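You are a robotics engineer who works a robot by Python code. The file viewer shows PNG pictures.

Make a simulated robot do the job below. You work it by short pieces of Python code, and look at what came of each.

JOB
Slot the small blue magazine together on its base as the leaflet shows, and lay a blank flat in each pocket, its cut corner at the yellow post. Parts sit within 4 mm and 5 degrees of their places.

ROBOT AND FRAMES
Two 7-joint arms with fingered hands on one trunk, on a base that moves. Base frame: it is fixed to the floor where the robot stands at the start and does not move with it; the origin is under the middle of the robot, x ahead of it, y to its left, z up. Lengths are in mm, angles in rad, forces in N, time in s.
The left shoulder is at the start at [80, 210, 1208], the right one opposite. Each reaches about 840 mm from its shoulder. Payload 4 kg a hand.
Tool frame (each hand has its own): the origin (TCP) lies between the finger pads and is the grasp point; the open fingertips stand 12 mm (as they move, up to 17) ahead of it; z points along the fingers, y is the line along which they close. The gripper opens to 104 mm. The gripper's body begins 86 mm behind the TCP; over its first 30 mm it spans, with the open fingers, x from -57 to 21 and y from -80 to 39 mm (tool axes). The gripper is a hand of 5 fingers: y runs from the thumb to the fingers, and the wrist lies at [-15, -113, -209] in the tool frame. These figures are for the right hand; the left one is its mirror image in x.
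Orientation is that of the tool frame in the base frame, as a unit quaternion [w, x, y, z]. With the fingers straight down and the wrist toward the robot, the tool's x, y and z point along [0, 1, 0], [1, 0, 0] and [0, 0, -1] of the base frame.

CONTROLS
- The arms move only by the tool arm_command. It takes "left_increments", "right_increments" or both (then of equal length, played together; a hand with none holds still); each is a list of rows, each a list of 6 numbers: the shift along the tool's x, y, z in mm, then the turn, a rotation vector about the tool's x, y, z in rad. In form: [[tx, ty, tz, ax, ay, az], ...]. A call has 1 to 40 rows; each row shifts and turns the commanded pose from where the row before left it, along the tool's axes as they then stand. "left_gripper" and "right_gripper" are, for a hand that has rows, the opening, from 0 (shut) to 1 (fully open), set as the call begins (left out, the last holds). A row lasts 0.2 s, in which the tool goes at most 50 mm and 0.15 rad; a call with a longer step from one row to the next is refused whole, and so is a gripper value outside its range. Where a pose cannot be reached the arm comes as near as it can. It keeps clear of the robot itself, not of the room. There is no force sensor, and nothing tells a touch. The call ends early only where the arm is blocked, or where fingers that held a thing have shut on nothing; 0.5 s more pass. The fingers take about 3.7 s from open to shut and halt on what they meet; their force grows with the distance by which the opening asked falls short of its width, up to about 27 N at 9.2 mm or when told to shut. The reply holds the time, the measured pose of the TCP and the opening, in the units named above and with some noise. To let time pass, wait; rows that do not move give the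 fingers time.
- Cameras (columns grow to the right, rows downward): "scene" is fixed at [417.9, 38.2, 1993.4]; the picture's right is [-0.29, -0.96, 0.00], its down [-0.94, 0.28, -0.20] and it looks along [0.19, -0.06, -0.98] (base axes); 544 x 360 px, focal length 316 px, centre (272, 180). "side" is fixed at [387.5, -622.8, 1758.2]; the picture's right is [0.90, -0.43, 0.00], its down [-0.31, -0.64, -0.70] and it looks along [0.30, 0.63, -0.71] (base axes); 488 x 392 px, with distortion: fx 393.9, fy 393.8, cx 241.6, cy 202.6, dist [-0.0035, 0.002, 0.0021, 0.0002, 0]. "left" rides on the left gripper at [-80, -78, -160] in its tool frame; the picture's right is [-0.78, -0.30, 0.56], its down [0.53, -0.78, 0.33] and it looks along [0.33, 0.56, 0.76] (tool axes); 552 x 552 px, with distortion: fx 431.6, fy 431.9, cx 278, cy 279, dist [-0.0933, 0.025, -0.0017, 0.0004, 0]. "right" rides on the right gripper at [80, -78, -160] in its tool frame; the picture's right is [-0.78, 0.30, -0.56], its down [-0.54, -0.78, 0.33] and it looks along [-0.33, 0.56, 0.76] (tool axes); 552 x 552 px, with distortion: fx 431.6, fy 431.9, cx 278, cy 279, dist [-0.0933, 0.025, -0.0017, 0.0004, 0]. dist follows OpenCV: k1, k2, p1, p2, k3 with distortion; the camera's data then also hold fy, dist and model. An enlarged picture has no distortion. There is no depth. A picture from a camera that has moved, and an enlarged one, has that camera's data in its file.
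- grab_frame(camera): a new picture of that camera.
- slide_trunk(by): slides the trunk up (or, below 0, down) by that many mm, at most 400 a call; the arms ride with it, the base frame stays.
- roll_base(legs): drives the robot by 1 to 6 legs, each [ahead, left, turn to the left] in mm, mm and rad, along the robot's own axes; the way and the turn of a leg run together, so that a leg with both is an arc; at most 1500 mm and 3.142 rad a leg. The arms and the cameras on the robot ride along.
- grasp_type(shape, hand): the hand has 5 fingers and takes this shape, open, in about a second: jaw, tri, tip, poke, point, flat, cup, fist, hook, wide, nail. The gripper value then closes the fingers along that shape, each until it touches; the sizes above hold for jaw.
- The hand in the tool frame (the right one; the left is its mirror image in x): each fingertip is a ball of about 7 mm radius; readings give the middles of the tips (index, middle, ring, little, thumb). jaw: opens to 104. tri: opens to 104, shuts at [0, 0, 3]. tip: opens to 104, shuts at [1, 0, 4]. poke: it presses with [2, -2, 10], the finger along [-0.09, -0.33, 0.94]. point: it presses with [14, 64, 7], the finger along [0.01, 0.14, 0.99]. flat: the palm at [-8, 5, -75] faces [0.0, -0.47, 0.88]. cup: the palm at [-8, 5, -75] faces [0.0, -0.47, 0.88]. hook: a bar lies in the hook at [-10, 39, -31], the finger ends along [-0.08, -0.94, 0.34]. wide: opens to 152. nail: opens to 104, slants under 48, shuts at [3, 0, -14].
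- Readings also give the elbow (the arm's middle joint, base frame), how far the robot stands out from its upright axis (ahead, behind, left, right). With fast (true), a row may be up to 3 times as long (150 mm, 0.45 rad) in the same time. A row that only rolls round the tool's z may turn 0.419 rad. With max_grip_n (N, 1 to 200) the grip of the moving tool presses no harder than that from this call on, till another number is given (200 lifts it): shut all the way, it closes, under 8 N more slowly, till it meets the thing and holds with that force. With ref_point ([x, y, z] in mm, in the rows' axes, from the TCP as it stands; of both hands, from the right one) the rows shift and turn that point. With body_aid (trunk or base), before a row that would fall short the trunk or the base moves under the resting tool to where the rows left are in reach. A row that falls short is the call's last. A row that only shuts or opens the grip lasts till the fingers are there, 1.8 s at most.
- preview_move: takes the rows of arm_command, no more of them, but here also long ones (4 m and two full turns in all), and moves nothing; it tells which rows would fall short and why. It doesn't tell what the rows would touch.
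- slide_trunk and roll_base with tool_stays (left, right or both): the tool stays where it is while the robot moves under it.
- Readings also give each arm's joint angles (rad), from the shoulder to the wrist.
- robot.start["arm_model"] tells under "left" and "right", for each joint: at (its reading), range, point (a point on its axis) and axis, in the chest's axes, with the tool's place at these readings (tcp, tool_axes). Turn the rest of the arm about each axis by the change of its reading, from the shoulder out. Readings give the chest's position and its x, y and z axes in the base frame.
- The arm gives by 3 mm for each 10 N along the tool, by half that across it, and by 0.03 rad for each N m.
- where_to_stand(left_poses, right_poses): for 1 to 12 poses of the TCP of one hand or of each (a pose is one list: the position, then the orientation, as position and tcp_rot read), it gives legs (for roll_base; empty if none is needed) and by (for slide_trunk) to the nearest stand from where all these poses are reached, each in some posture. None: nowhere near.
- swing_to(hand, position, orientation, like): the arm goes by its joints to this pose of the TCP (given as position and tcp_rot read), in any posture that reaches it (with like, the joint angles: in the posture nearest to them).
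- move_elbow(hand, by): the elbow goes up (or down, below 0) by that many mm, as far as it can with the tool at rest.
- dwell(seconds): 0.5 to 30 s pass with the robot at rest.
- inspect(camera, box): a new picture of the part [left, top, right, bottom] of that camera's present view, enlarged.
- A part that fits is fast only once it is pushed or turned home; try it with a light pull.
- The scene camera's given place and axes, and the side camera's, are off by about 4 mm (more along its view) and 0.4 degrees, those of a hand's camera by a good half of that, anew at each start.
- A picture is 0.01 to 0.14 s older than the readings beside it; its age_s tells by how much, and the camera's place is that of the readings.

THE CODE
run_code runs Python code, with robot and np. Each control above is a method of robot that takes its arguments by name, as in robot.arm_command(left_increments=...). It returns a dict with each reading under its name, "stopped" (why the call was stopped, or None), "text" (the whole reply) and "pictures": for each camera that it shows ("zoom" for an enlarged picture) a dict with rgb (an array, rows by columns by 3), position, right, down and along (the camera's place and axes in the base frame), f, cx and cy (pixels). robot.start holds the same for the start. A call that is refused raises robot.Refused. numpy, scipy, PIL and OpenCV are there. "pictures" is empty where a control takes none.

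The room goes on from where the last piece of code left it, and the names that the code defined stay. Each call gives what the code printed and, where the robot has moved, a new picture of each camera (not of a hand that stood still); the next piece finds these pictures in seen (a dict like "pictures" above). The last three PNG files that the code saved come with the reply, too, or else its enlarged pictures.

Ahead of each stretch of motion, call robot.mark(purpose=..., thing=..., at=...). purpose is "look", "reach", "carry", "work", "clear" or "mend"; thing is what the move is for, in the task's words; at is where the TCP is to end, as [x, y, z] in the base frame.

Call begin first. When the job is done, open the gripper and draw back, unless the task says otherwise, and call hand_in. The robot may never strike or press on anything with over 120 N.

Request:
begin()

```text
The code runs in /workdir/runs/start0.
clock: 0.0
left_position: [431.4, 297.7, 1133.0]
left_tcp_rot: [0.0, 0.707, 0.707, -0.002]
left_opening: 103.5
left_shape: jaw
left_fingertips: [[-5.6, 57.5, 3.5], [11.1, 59.6, 3.6], [27.6, 59.8, -0.3], [43.2, 56.9, -19.8], [-0.3, -59.3, 1.5]]
left_joint angles: [1.023, 1.246, -0.644, 2.007, 1.1, -2.014, 0.494]
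left_elbow: [215.8, 450.8, 1095.9]
right_position: [500.2, -436.7, 1137.9]
right_tcp_rot: [-0.001, 0.707, 0.707, -0.001]
right_opening: 103.7
right_shape: jaw
right_fingertips: [[6.1, 58.0, 2.6], [-11.0, 59.1, 3.9], [-28.0, 58.7, 0.1], [-43.4, 57.2, -19.3], [-0.1, -58.6, 1.8]]
right_joint angles: [-0.108, 1.833, 1.342, 1.499, -1.175, -1.691, -1.332]
right_elbow: [366.2, -158.9, 1280.4]
trunk travel left (down, up): [-583.0, 257.0]
robot x, y, heading: [-1.3, -1.0, -0.001]
stands out: [576.0, 270.0, 531.0, 499.0]
chest position: [3.4, -0.0, 1209.1]
chest axes: [[1.0, 0.0, -0.0027], [0.0, 1.0, -0.0004], [0.0027, 0.0004, 1.0]]
at 0 s; pictures: scene, right, left, side
```

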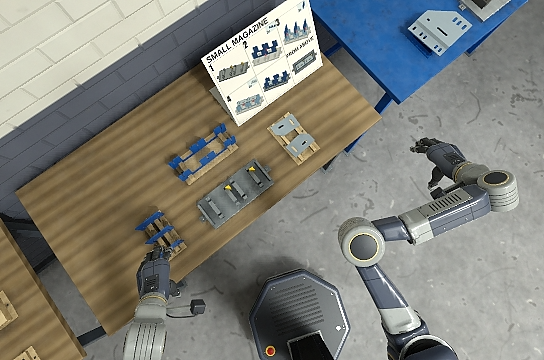

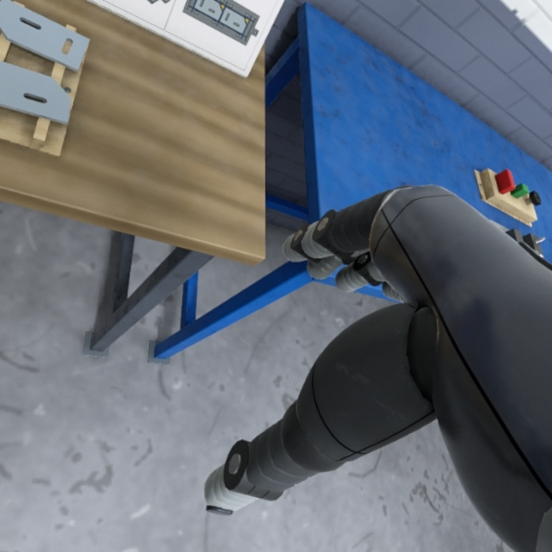

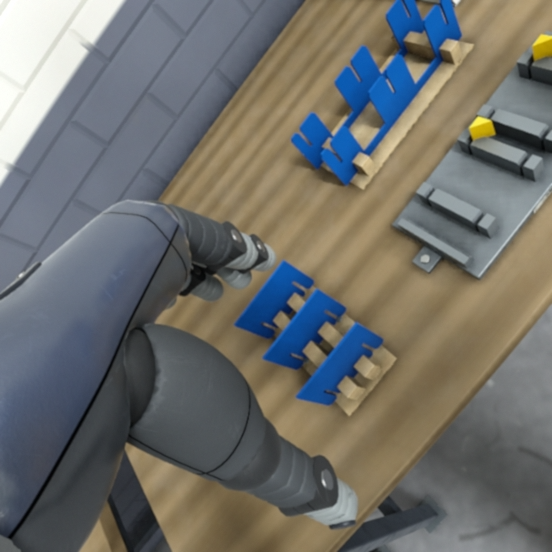

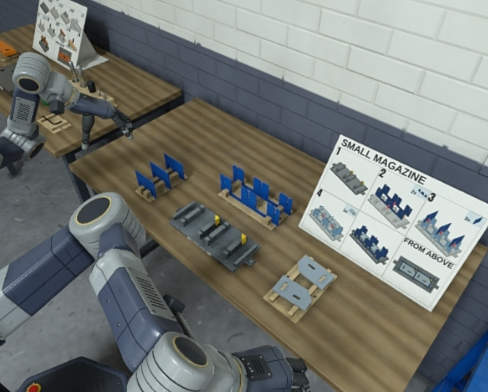

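```python
from PIL import Image
import cv2, json
print(robot.start.keys())
for k,v in robot.start['pictures'].items():
    print(k,{a:(b if a!='rgb' else b.shape) for a,b in v.items()})
print(robot.start['arm_model'])
def zoom(cam,box,name=None):
    r=robot.inspect(camera=cam,box=box)
    p=r['pictures']['zoom']
    if name: Image.fromarray(p['rgb']).save(name)
    return p
z1=zoom('side',[295,130,488,315],'leaf1.png')
print({a:(b if a!='rgb' else b.shape) for a,b in z1.items()})
z2=zoom('scene',[195,0,330,130],'leaf2.png')
```

```text
dict_keys(['stopped', 'text', 'clock', 'left_position', 'left_tcp_rot', 'left_opening', 'left_shape', 'left_fingertips', 'left_joint angles', 'left_elbow', 'right_position', 'right_tcp_rot', 'right_opening', 'right_shape', 'right_fingertips', 'right_joint angles', 'right_elbow', 'trunk travel left (down, up)', 'robot x, y, heading', 'stands out', 'chest position', 'chest axes', 'pictures', 'arm_model'])
scene {'position': array([ 417.9,   38.2, 1993.4]), 'right': array([-0.2897, -0.9571,  0.    ]), 'down': array([-0.9379,  0.2839, -0.1993]), 'along': array([ 0.1907, -0.0577, -0.9799]), 'f': 316.0, 'cx': 272.0, 'cy': 180.0, 'age_s': 0.106, 'rgb': (360, 544, 3)}
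right {'position': array([ 421.4, -355.3, 1297.1]), 'right': array([ 0.2982, -0.7756,  0.5563]), 'down': array([-0.7769, -0.5358, -0.3306]), 'along': array([ 0.5545, -0.3337, -0.7624]), 'f': 431.6, 'cx': 278.0, 'cy': 279.0, 'fy': 431.9, 'dist': array([-0.0933,  0.025 , -0.0017,  0.0004,  0.    ]), 'model': 'radial', 'age_s': 0.05, 'rgb': (552, 552, 3)}
left {'position': array([ 351.9,  218. , 1293. ]), 'right': array([-0.297 , -0.7771, -0.555 ]), 'down': array([-0.777 ,  0.5344, -0.3326]), 'along': array([ 0.555 ,  0.3324, -0.7625]), 'f': 431.6, 'cx': 278.0, 'cy': 279.0, 'fy': 431.9, 'dist': array([-0.0933,  0.025 , -0.0017,  0.0004,  0.    ]), 'model': 'radial', 'age_s': 0.034, 'rgb': (552, 552, 3)}
side {'position': array([ 387.5, -622.8, 1758.2]), 'right': array([ 0.9018, -0.4321,  0.    ]), 'down': array([-0.3074, -0.6416, -0.7027]), 'along': array([ 0.3036,  0.6337, -0.7115]), 'f': 393.9, 'cx': 241.6, 'cy': 202.6, 'fy': 393.8, 'dist': array([-0.0035,  0.002 ,  0.0021,  0.0002,  0.    ]), 'model': 'radial', 'age_s': 0.1, 'rgb': (392, 488, 3)}
{'left': {'at': [1.02224, 1.24547, -0.64403, 2.00713, 1.09938, -2.01376, 0.49323], 'range': [[-1.8675, 1.8675], [-1.15192, 2.16421], [-2.56563, 2.56563], [0.03491, 2.56563], [-2.86234, 2.86234], [-2.00713, 2.00713], [-3.00197, 3.00197]], 'point': [[76.6, 209.5, 70.4], [76.8, 209.5, 0.4], [121.3, 282.3, -28.2], [212.4, 454.0, -110.2], [233.9, 399.1, -31.9], [310.2, 311.7, 135.9], [352.6, 311.8, 80.2]], 'axis': [[-0.0027, -0.0004, 1.0], [0.8533, -0.5215, 0.0021], [-0.4949, -0.8086, 0.318], [0.5838, -0.5805, -0.5676], [-0.3741, 0.4281, -0.8226], [-0.3768, -0.8807, -0.287], [-0.6052, -0.0004, 0.7961]], 'slides': [False, False, False, False, False, False, False], 'tcp': [424.5, 296.8, -72.8], 'tool_axes': [[0.0, 1.0, 0.0005], [1.0, 0.0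, 0.0042], [0.0042, 0.0005, -1.0]]}, 'right': {'at': [-0.10873, 1.8319, 1.34163, 1.49854, -1.17496, -1.69053, -1.33134], 'range': [[-1.8675, 1.8675], [-1.15192, 2.16421], [-2.56563, 2.56563], [0.03491, 2.56563], [-2.86234, 2.86234], [-2.00713, 2.00713], [-3.00197, 3.00197]], 'point': [[76.6, -210.5, 70.2], [76.8, -210.5, 0.2], [163.1, -201.1, 23.7], [363.7, -159.6, 74.1], [355.8, -255.7, 92.0], [379.4, -452.4, 140.4], [421.8, -452.4, 84.7]], 'axis': [[0.0027, 0.0004, -1.0], [0.1084, -0.9941, -0.0001], [0.9597, 0.1047, 0.2607], [0.277, -0.1981, -0.9402], [0.1159, -0.9645, 0.2374], [-0.7732, -0.2376, -0.5879], [0.6052, 0.0006, -0.7961]], 'slides': [False, False, False, False, False, False, False], 'tcp': [493.8, -437.3, -68.3], 'tool_axes': [[-0.0007, 1.0, 0.0003], [1.0, 0.0007, 0.0042], [0.0042, 0.0003, -1.0]]}}
{'position': array([ 387.5, -622.8, 1758.2]), 'right': array([ 0.9018, -0.4321,  0.    ]), 'down': array([-0.3074, -0.6416, -0.7027]), 'along': array([ 0.3036,  0.6337, -0.7115]), 'f': 832.4, 'cx': -49.5, 'cy': 154.4, 'age_s': 0.1, 'rgb': (392, 488, 3)}
at 0 s; pictures: leaf1.png, leaf2.png
```

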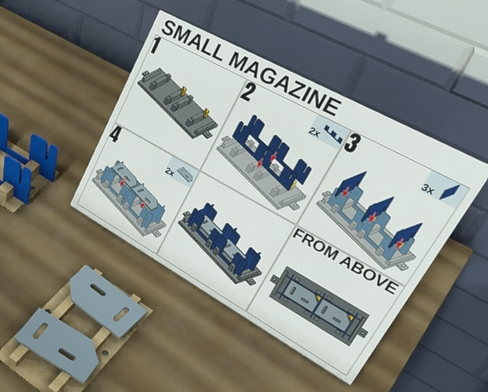

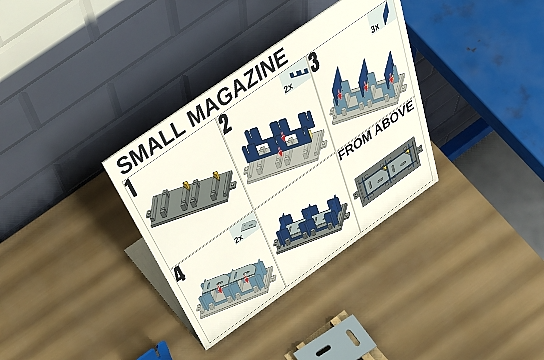

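```python
def zoom(cam,box,name=None,s=2):
    r=robot.inspect(camera=cam,box=box)
    p=r['pictures']['zoom']
    if name:
        im=Image.fromarray(p['rgb']); im=im.resize((im.width*s,im.height*s),Image.LANCZOS); im.save(name)
    return p
z=zoom('side',[365,158,435,214],'a.png')
z=zoom('side',[410,185,480,241],'b.png')
z=zoom('side',[385,235,455,305],'c.png')
```

```text
at 0 s; pictures: a.png, b.png, c.png
```

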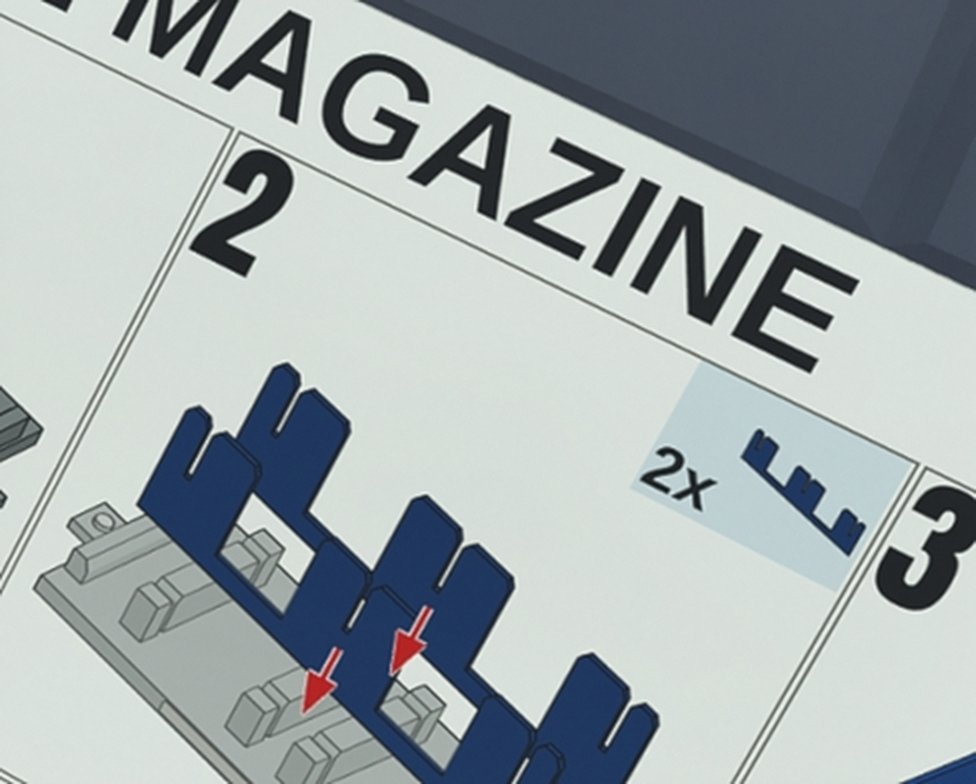

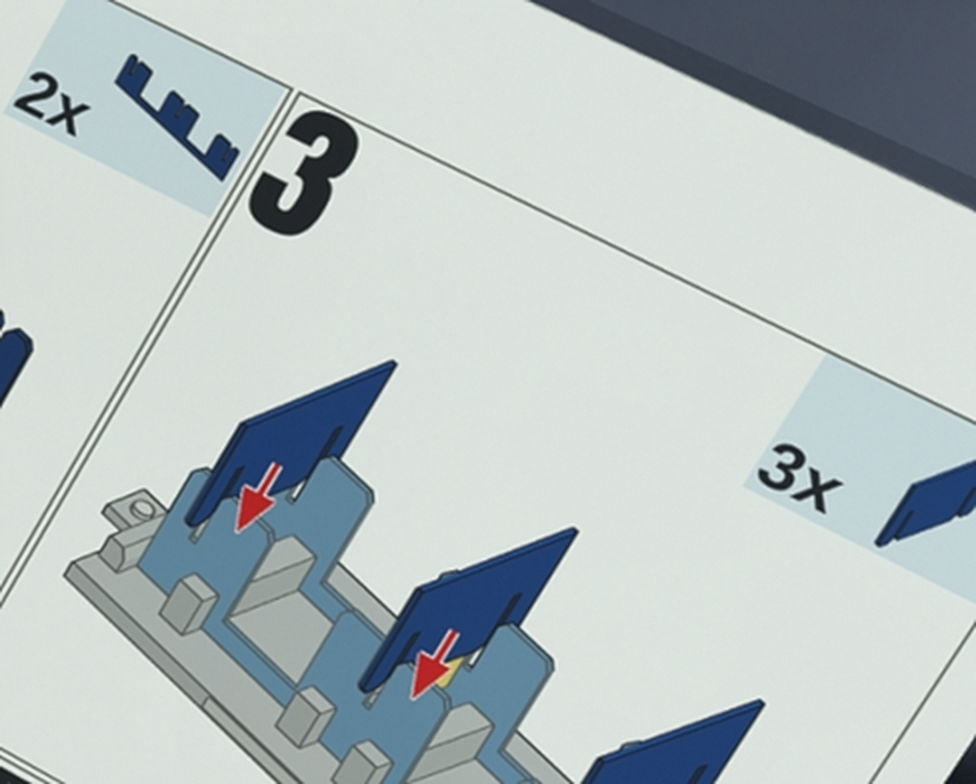

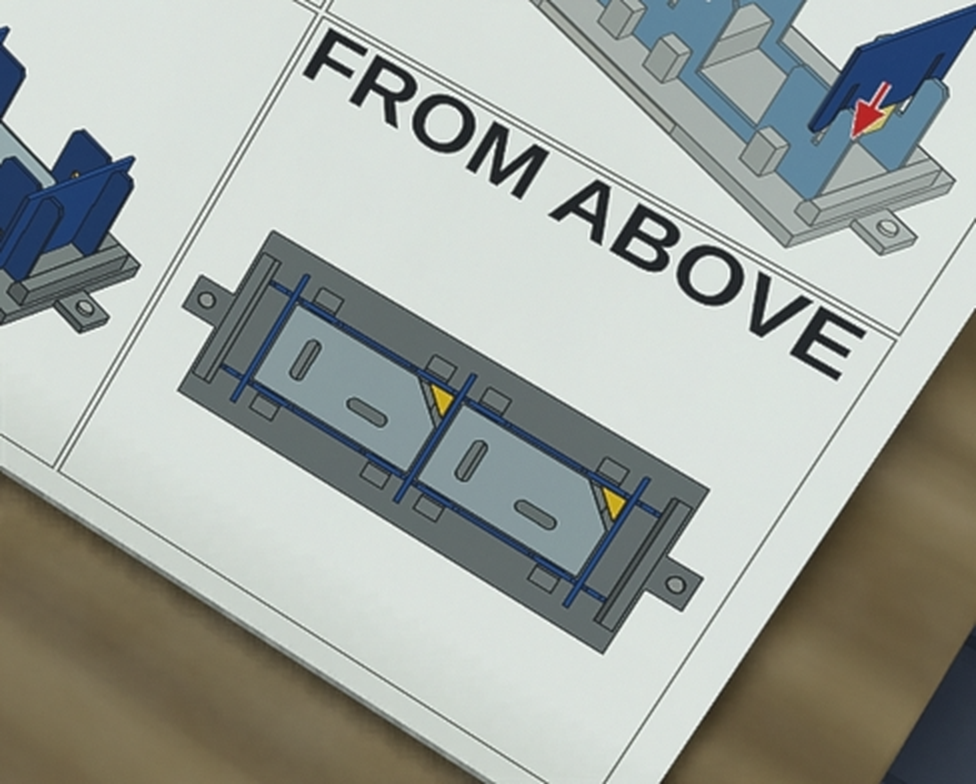

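```python
z=zoom('side',[315,145,385,201],'a.png')
z=zoom('side',[297,190,367,250],'b.png')
z=zoom('side',[335,215,405,271],'c.png')
```

```text
at 0 s; pictures: a.png, b.png, c.png
```

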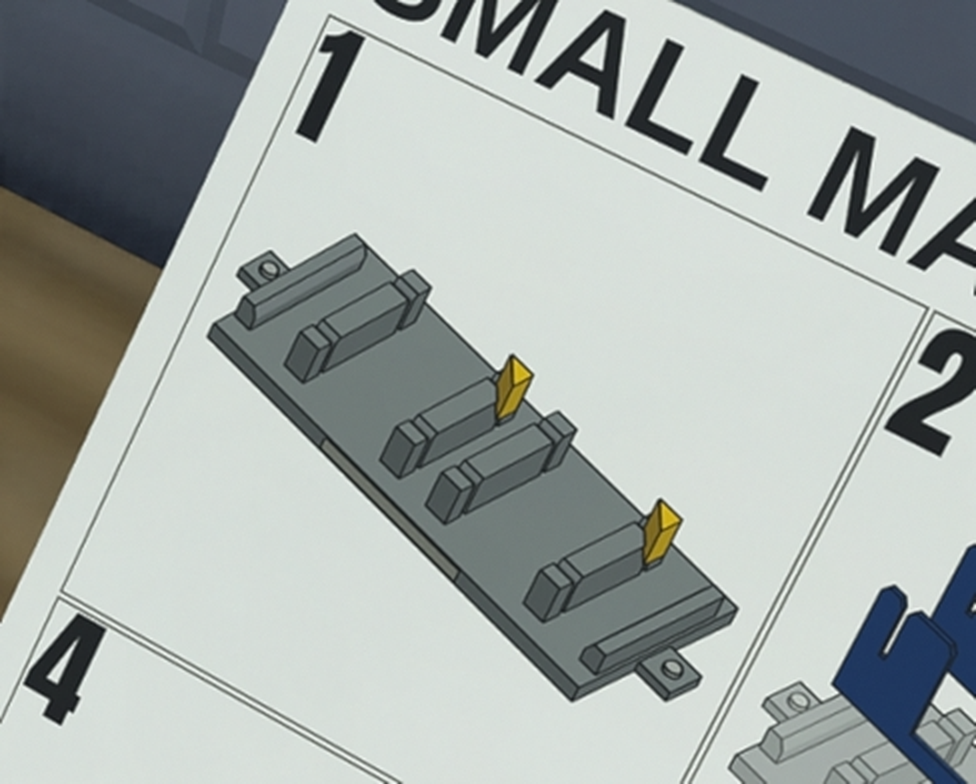

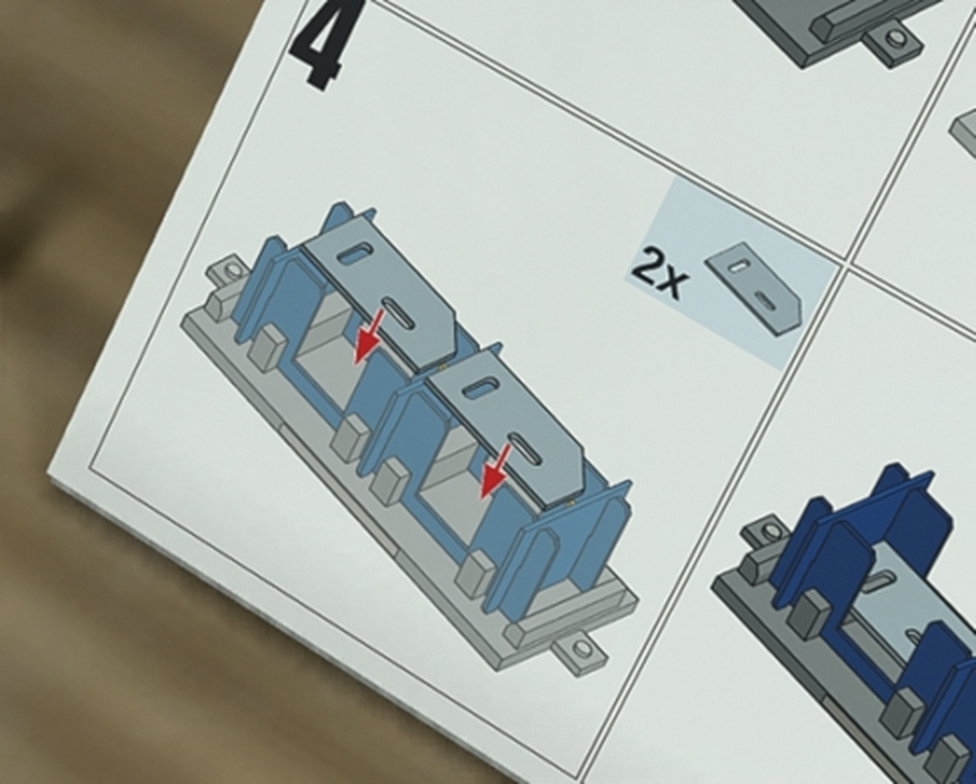

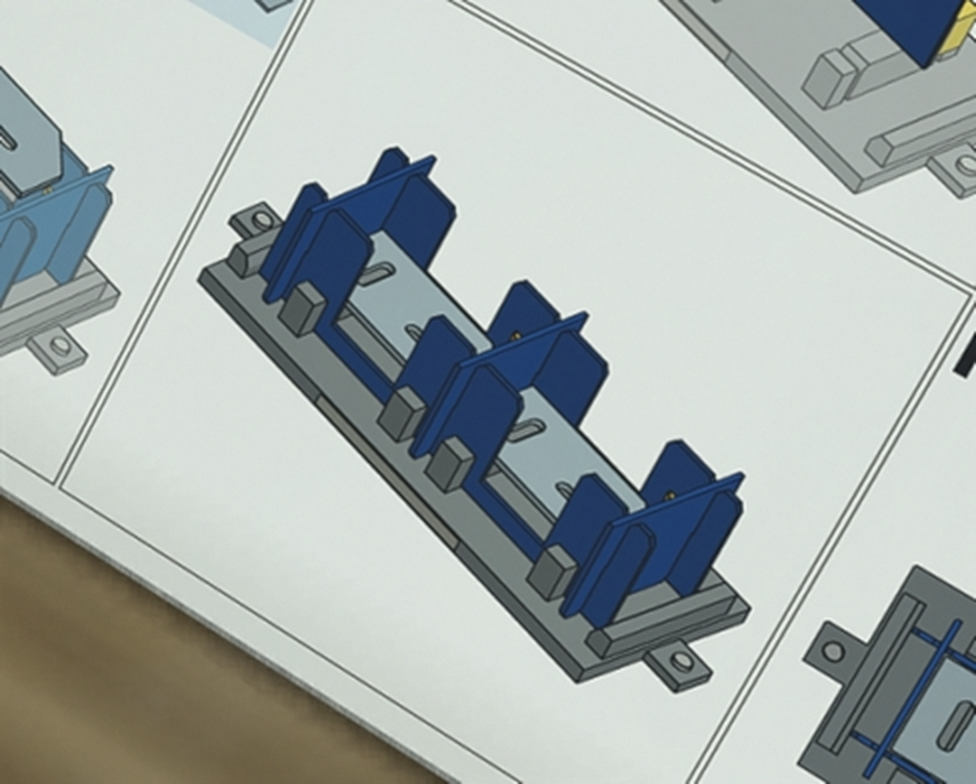

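```python
sb=zoom('side',[163,190,268,275],'a.png')
sl=zoom('side',[212,160,302,232],'b.png')
sc=zoom('side',[125,145,200,205],'c.png')
```

```text
at 0 s; pictures: a.png, b.png, c.png
```

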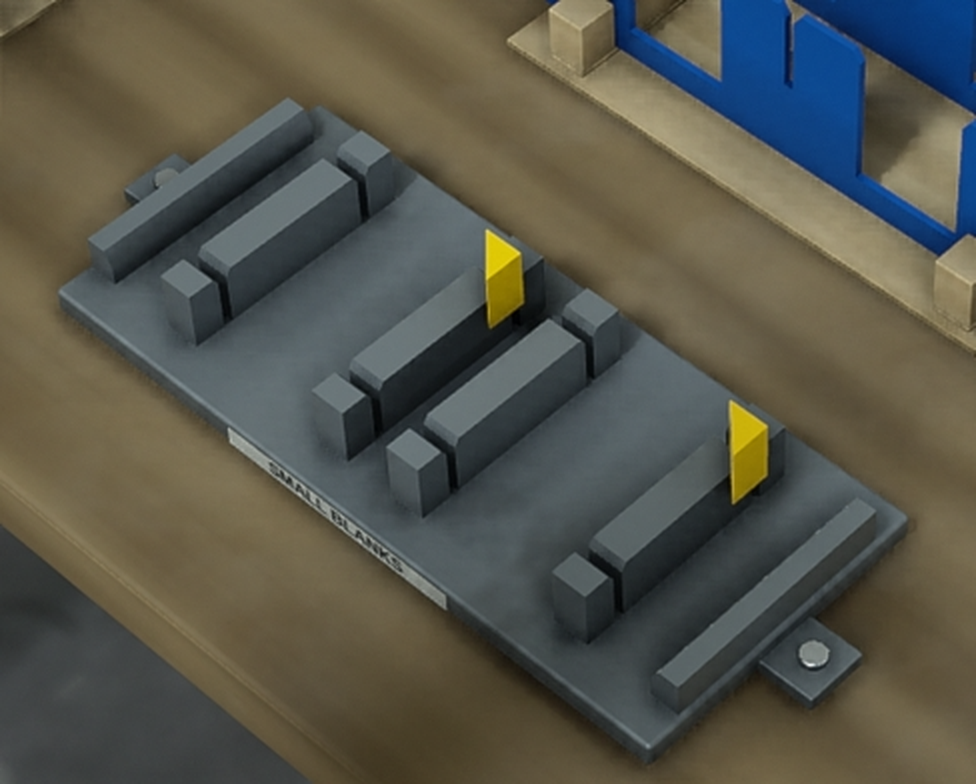

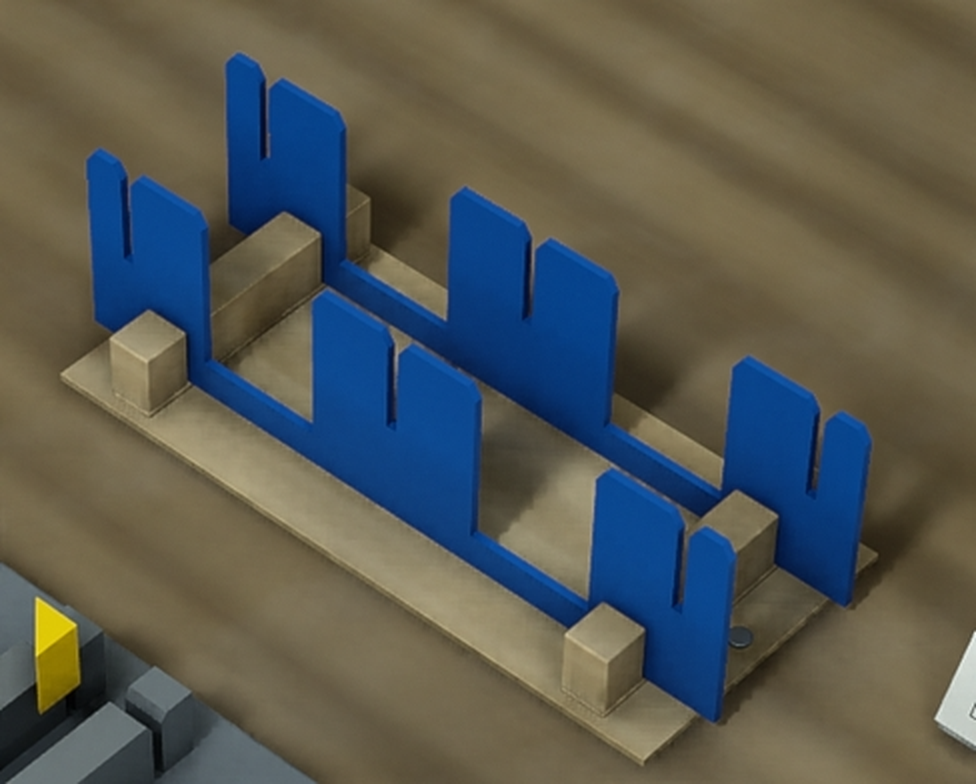

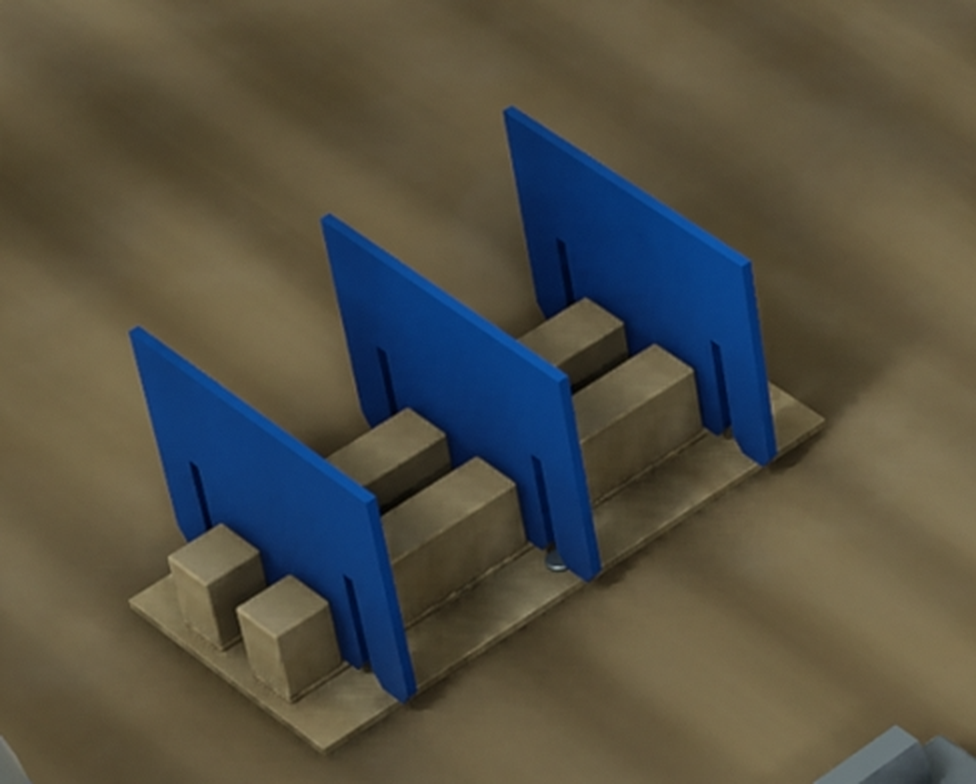

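```python
cb=zoom('scene',[180,156,292,230],'a.png')
cl=zoom('scene',[153,120,255,188],'b.png')
cc=zoom('scene',[118,202,208,262],'c.png')
```

```text
at 0 s; pictures: a.png, b.png, c.png
```

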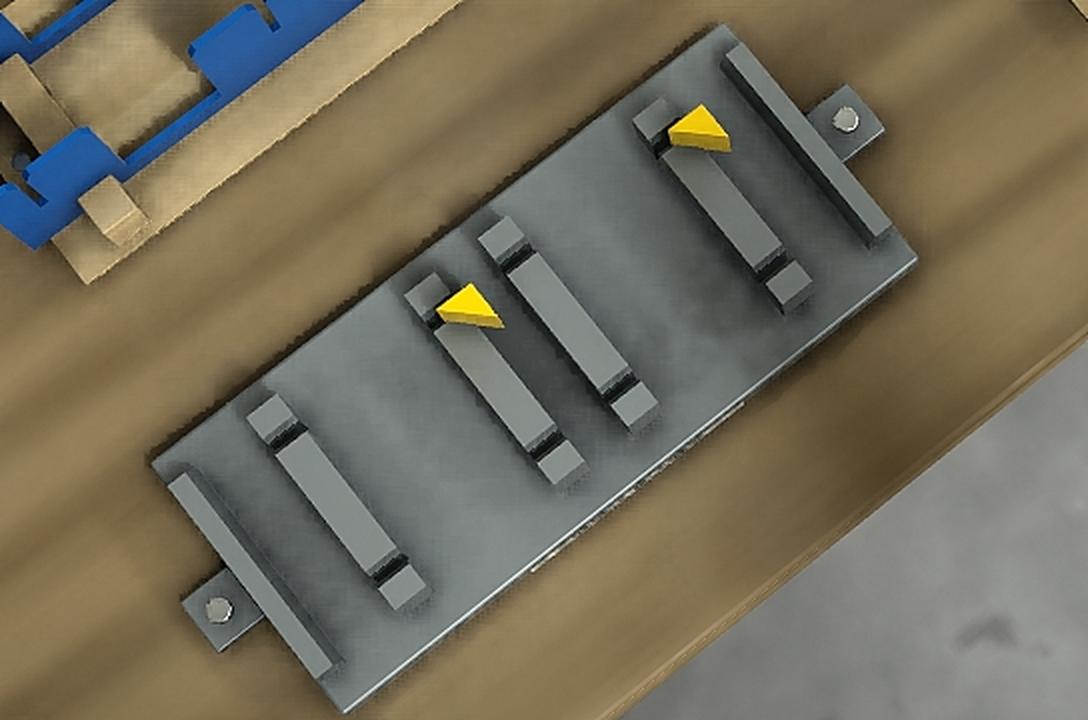

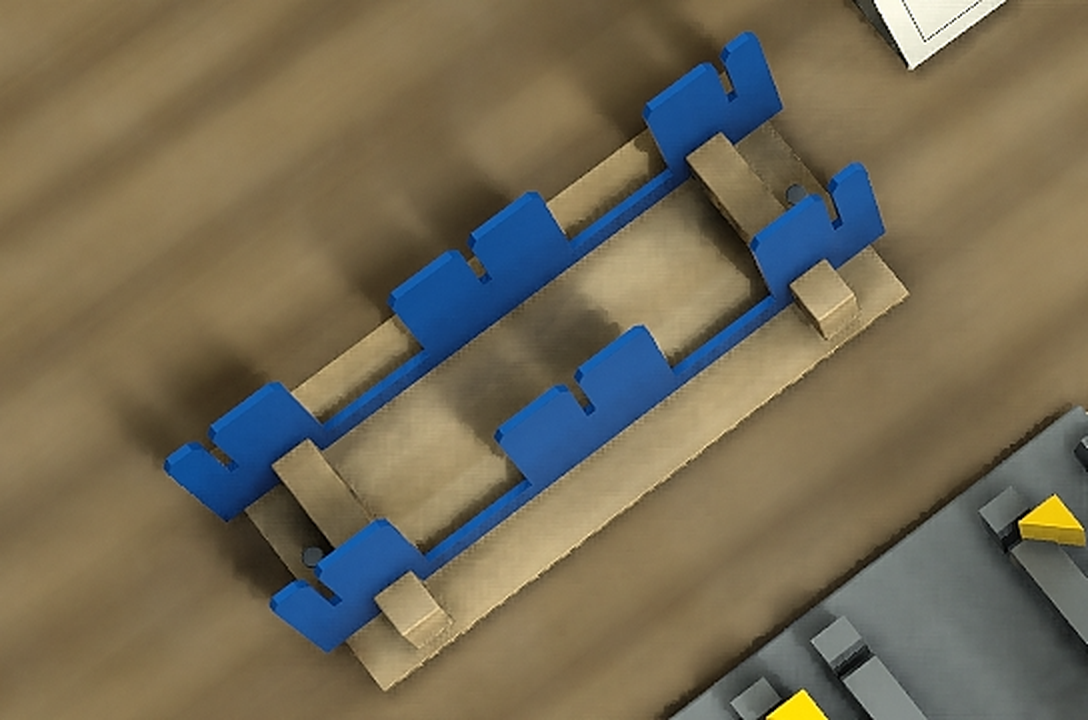

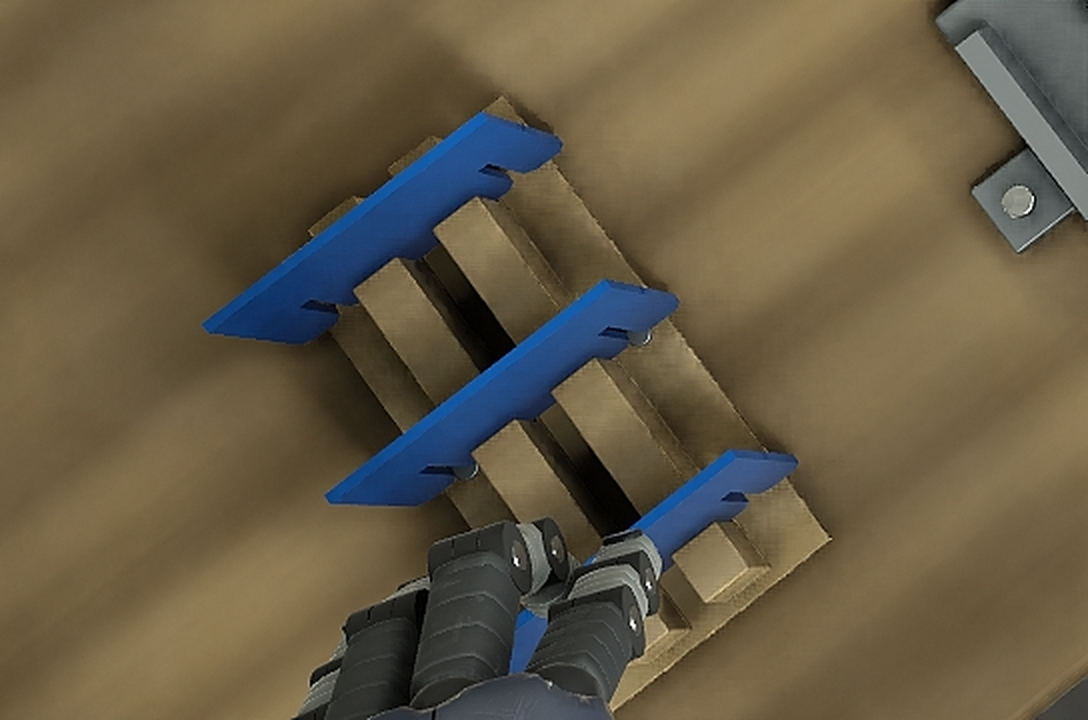

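```python
ck=zoom('scene',[248,108,338,168],'a.png')
sk=zoom('side',[252,250,346,326],'b.png')
rk=zoom('right',[0,0,170,170],'c.png')
```

```text
at 0 s; pictures: a.png, b.png, c.png
```

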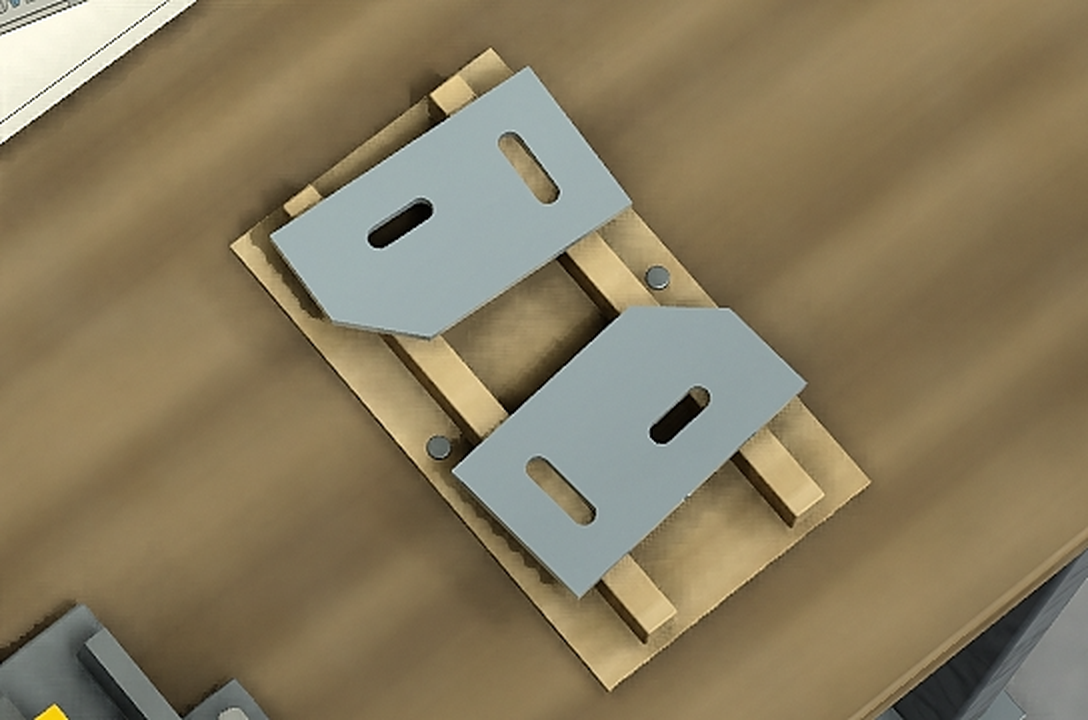

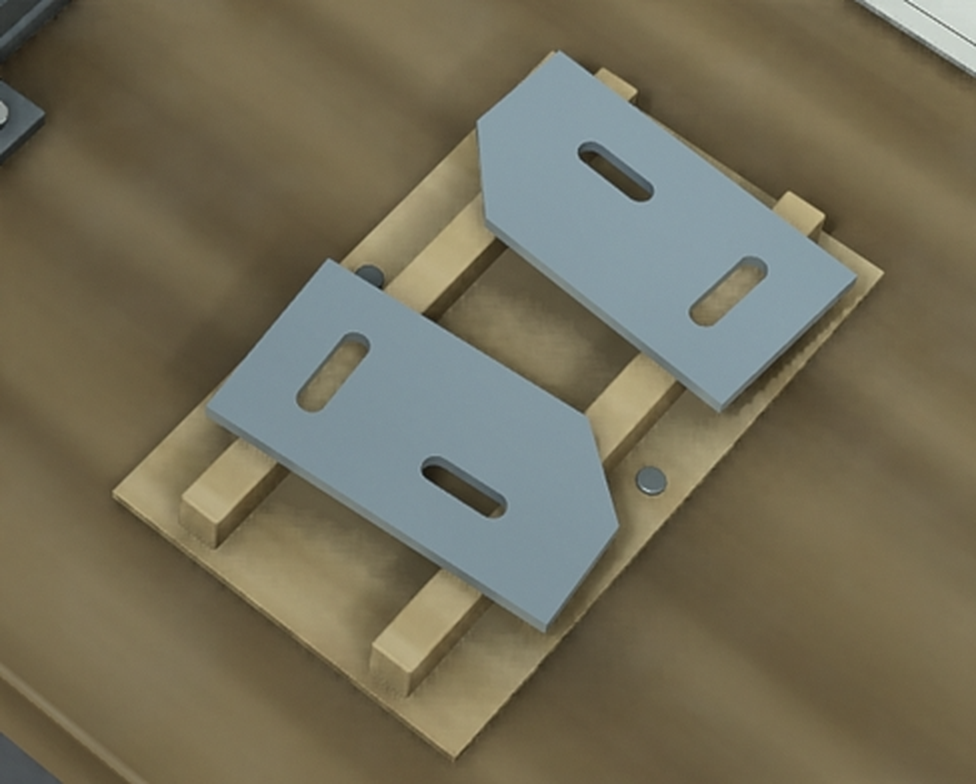

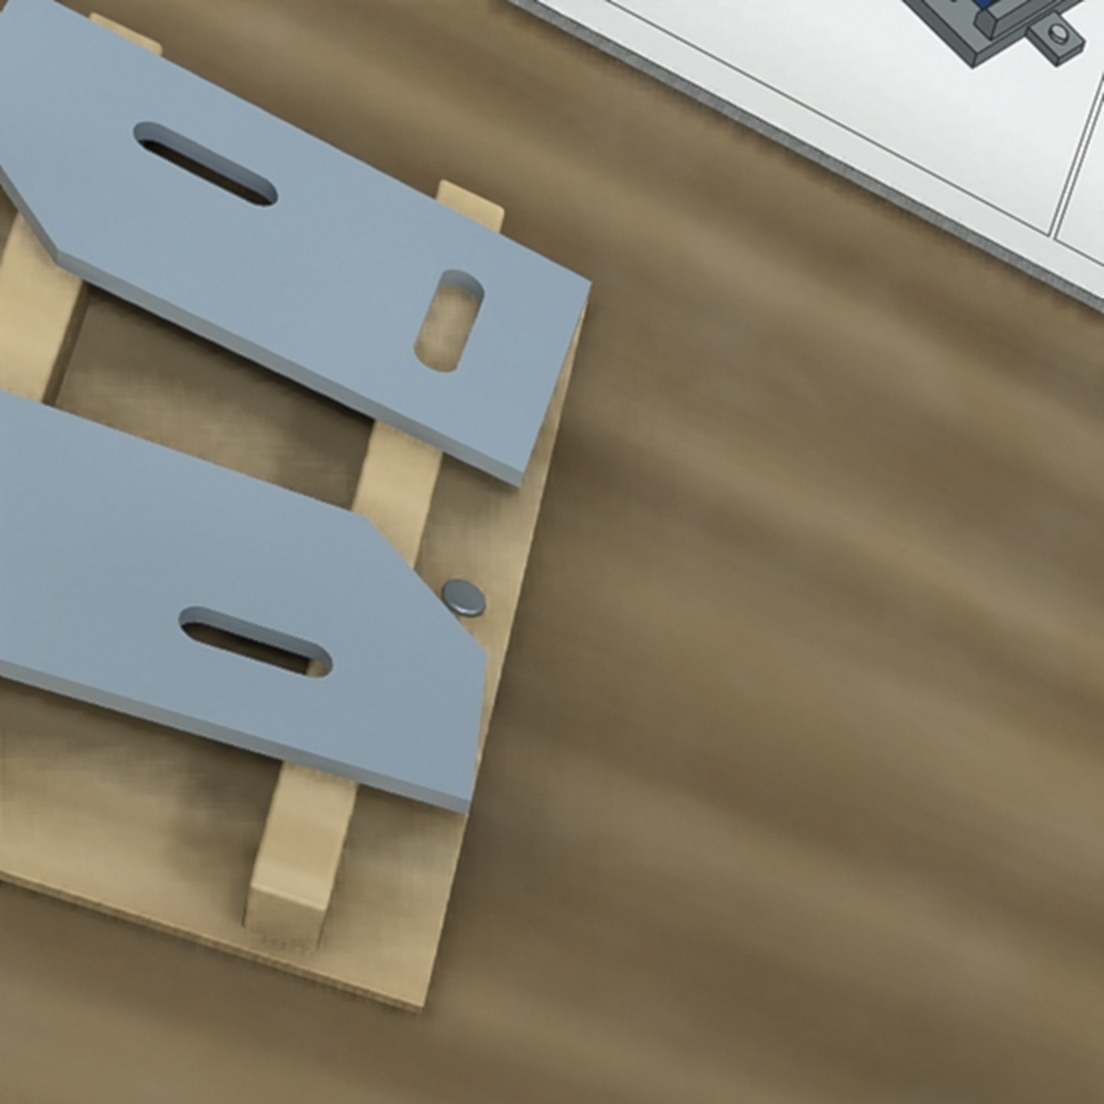

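```python
ll=zoom('left',[280,0,480,200],'a.png')
lc=zoom('left',[225,245,405,425],'b.png')
lb=zoom('left',[362,100,552,290],'c.png')
```

```text
at 0 s; pictures: a.png, b.png, c.png
```

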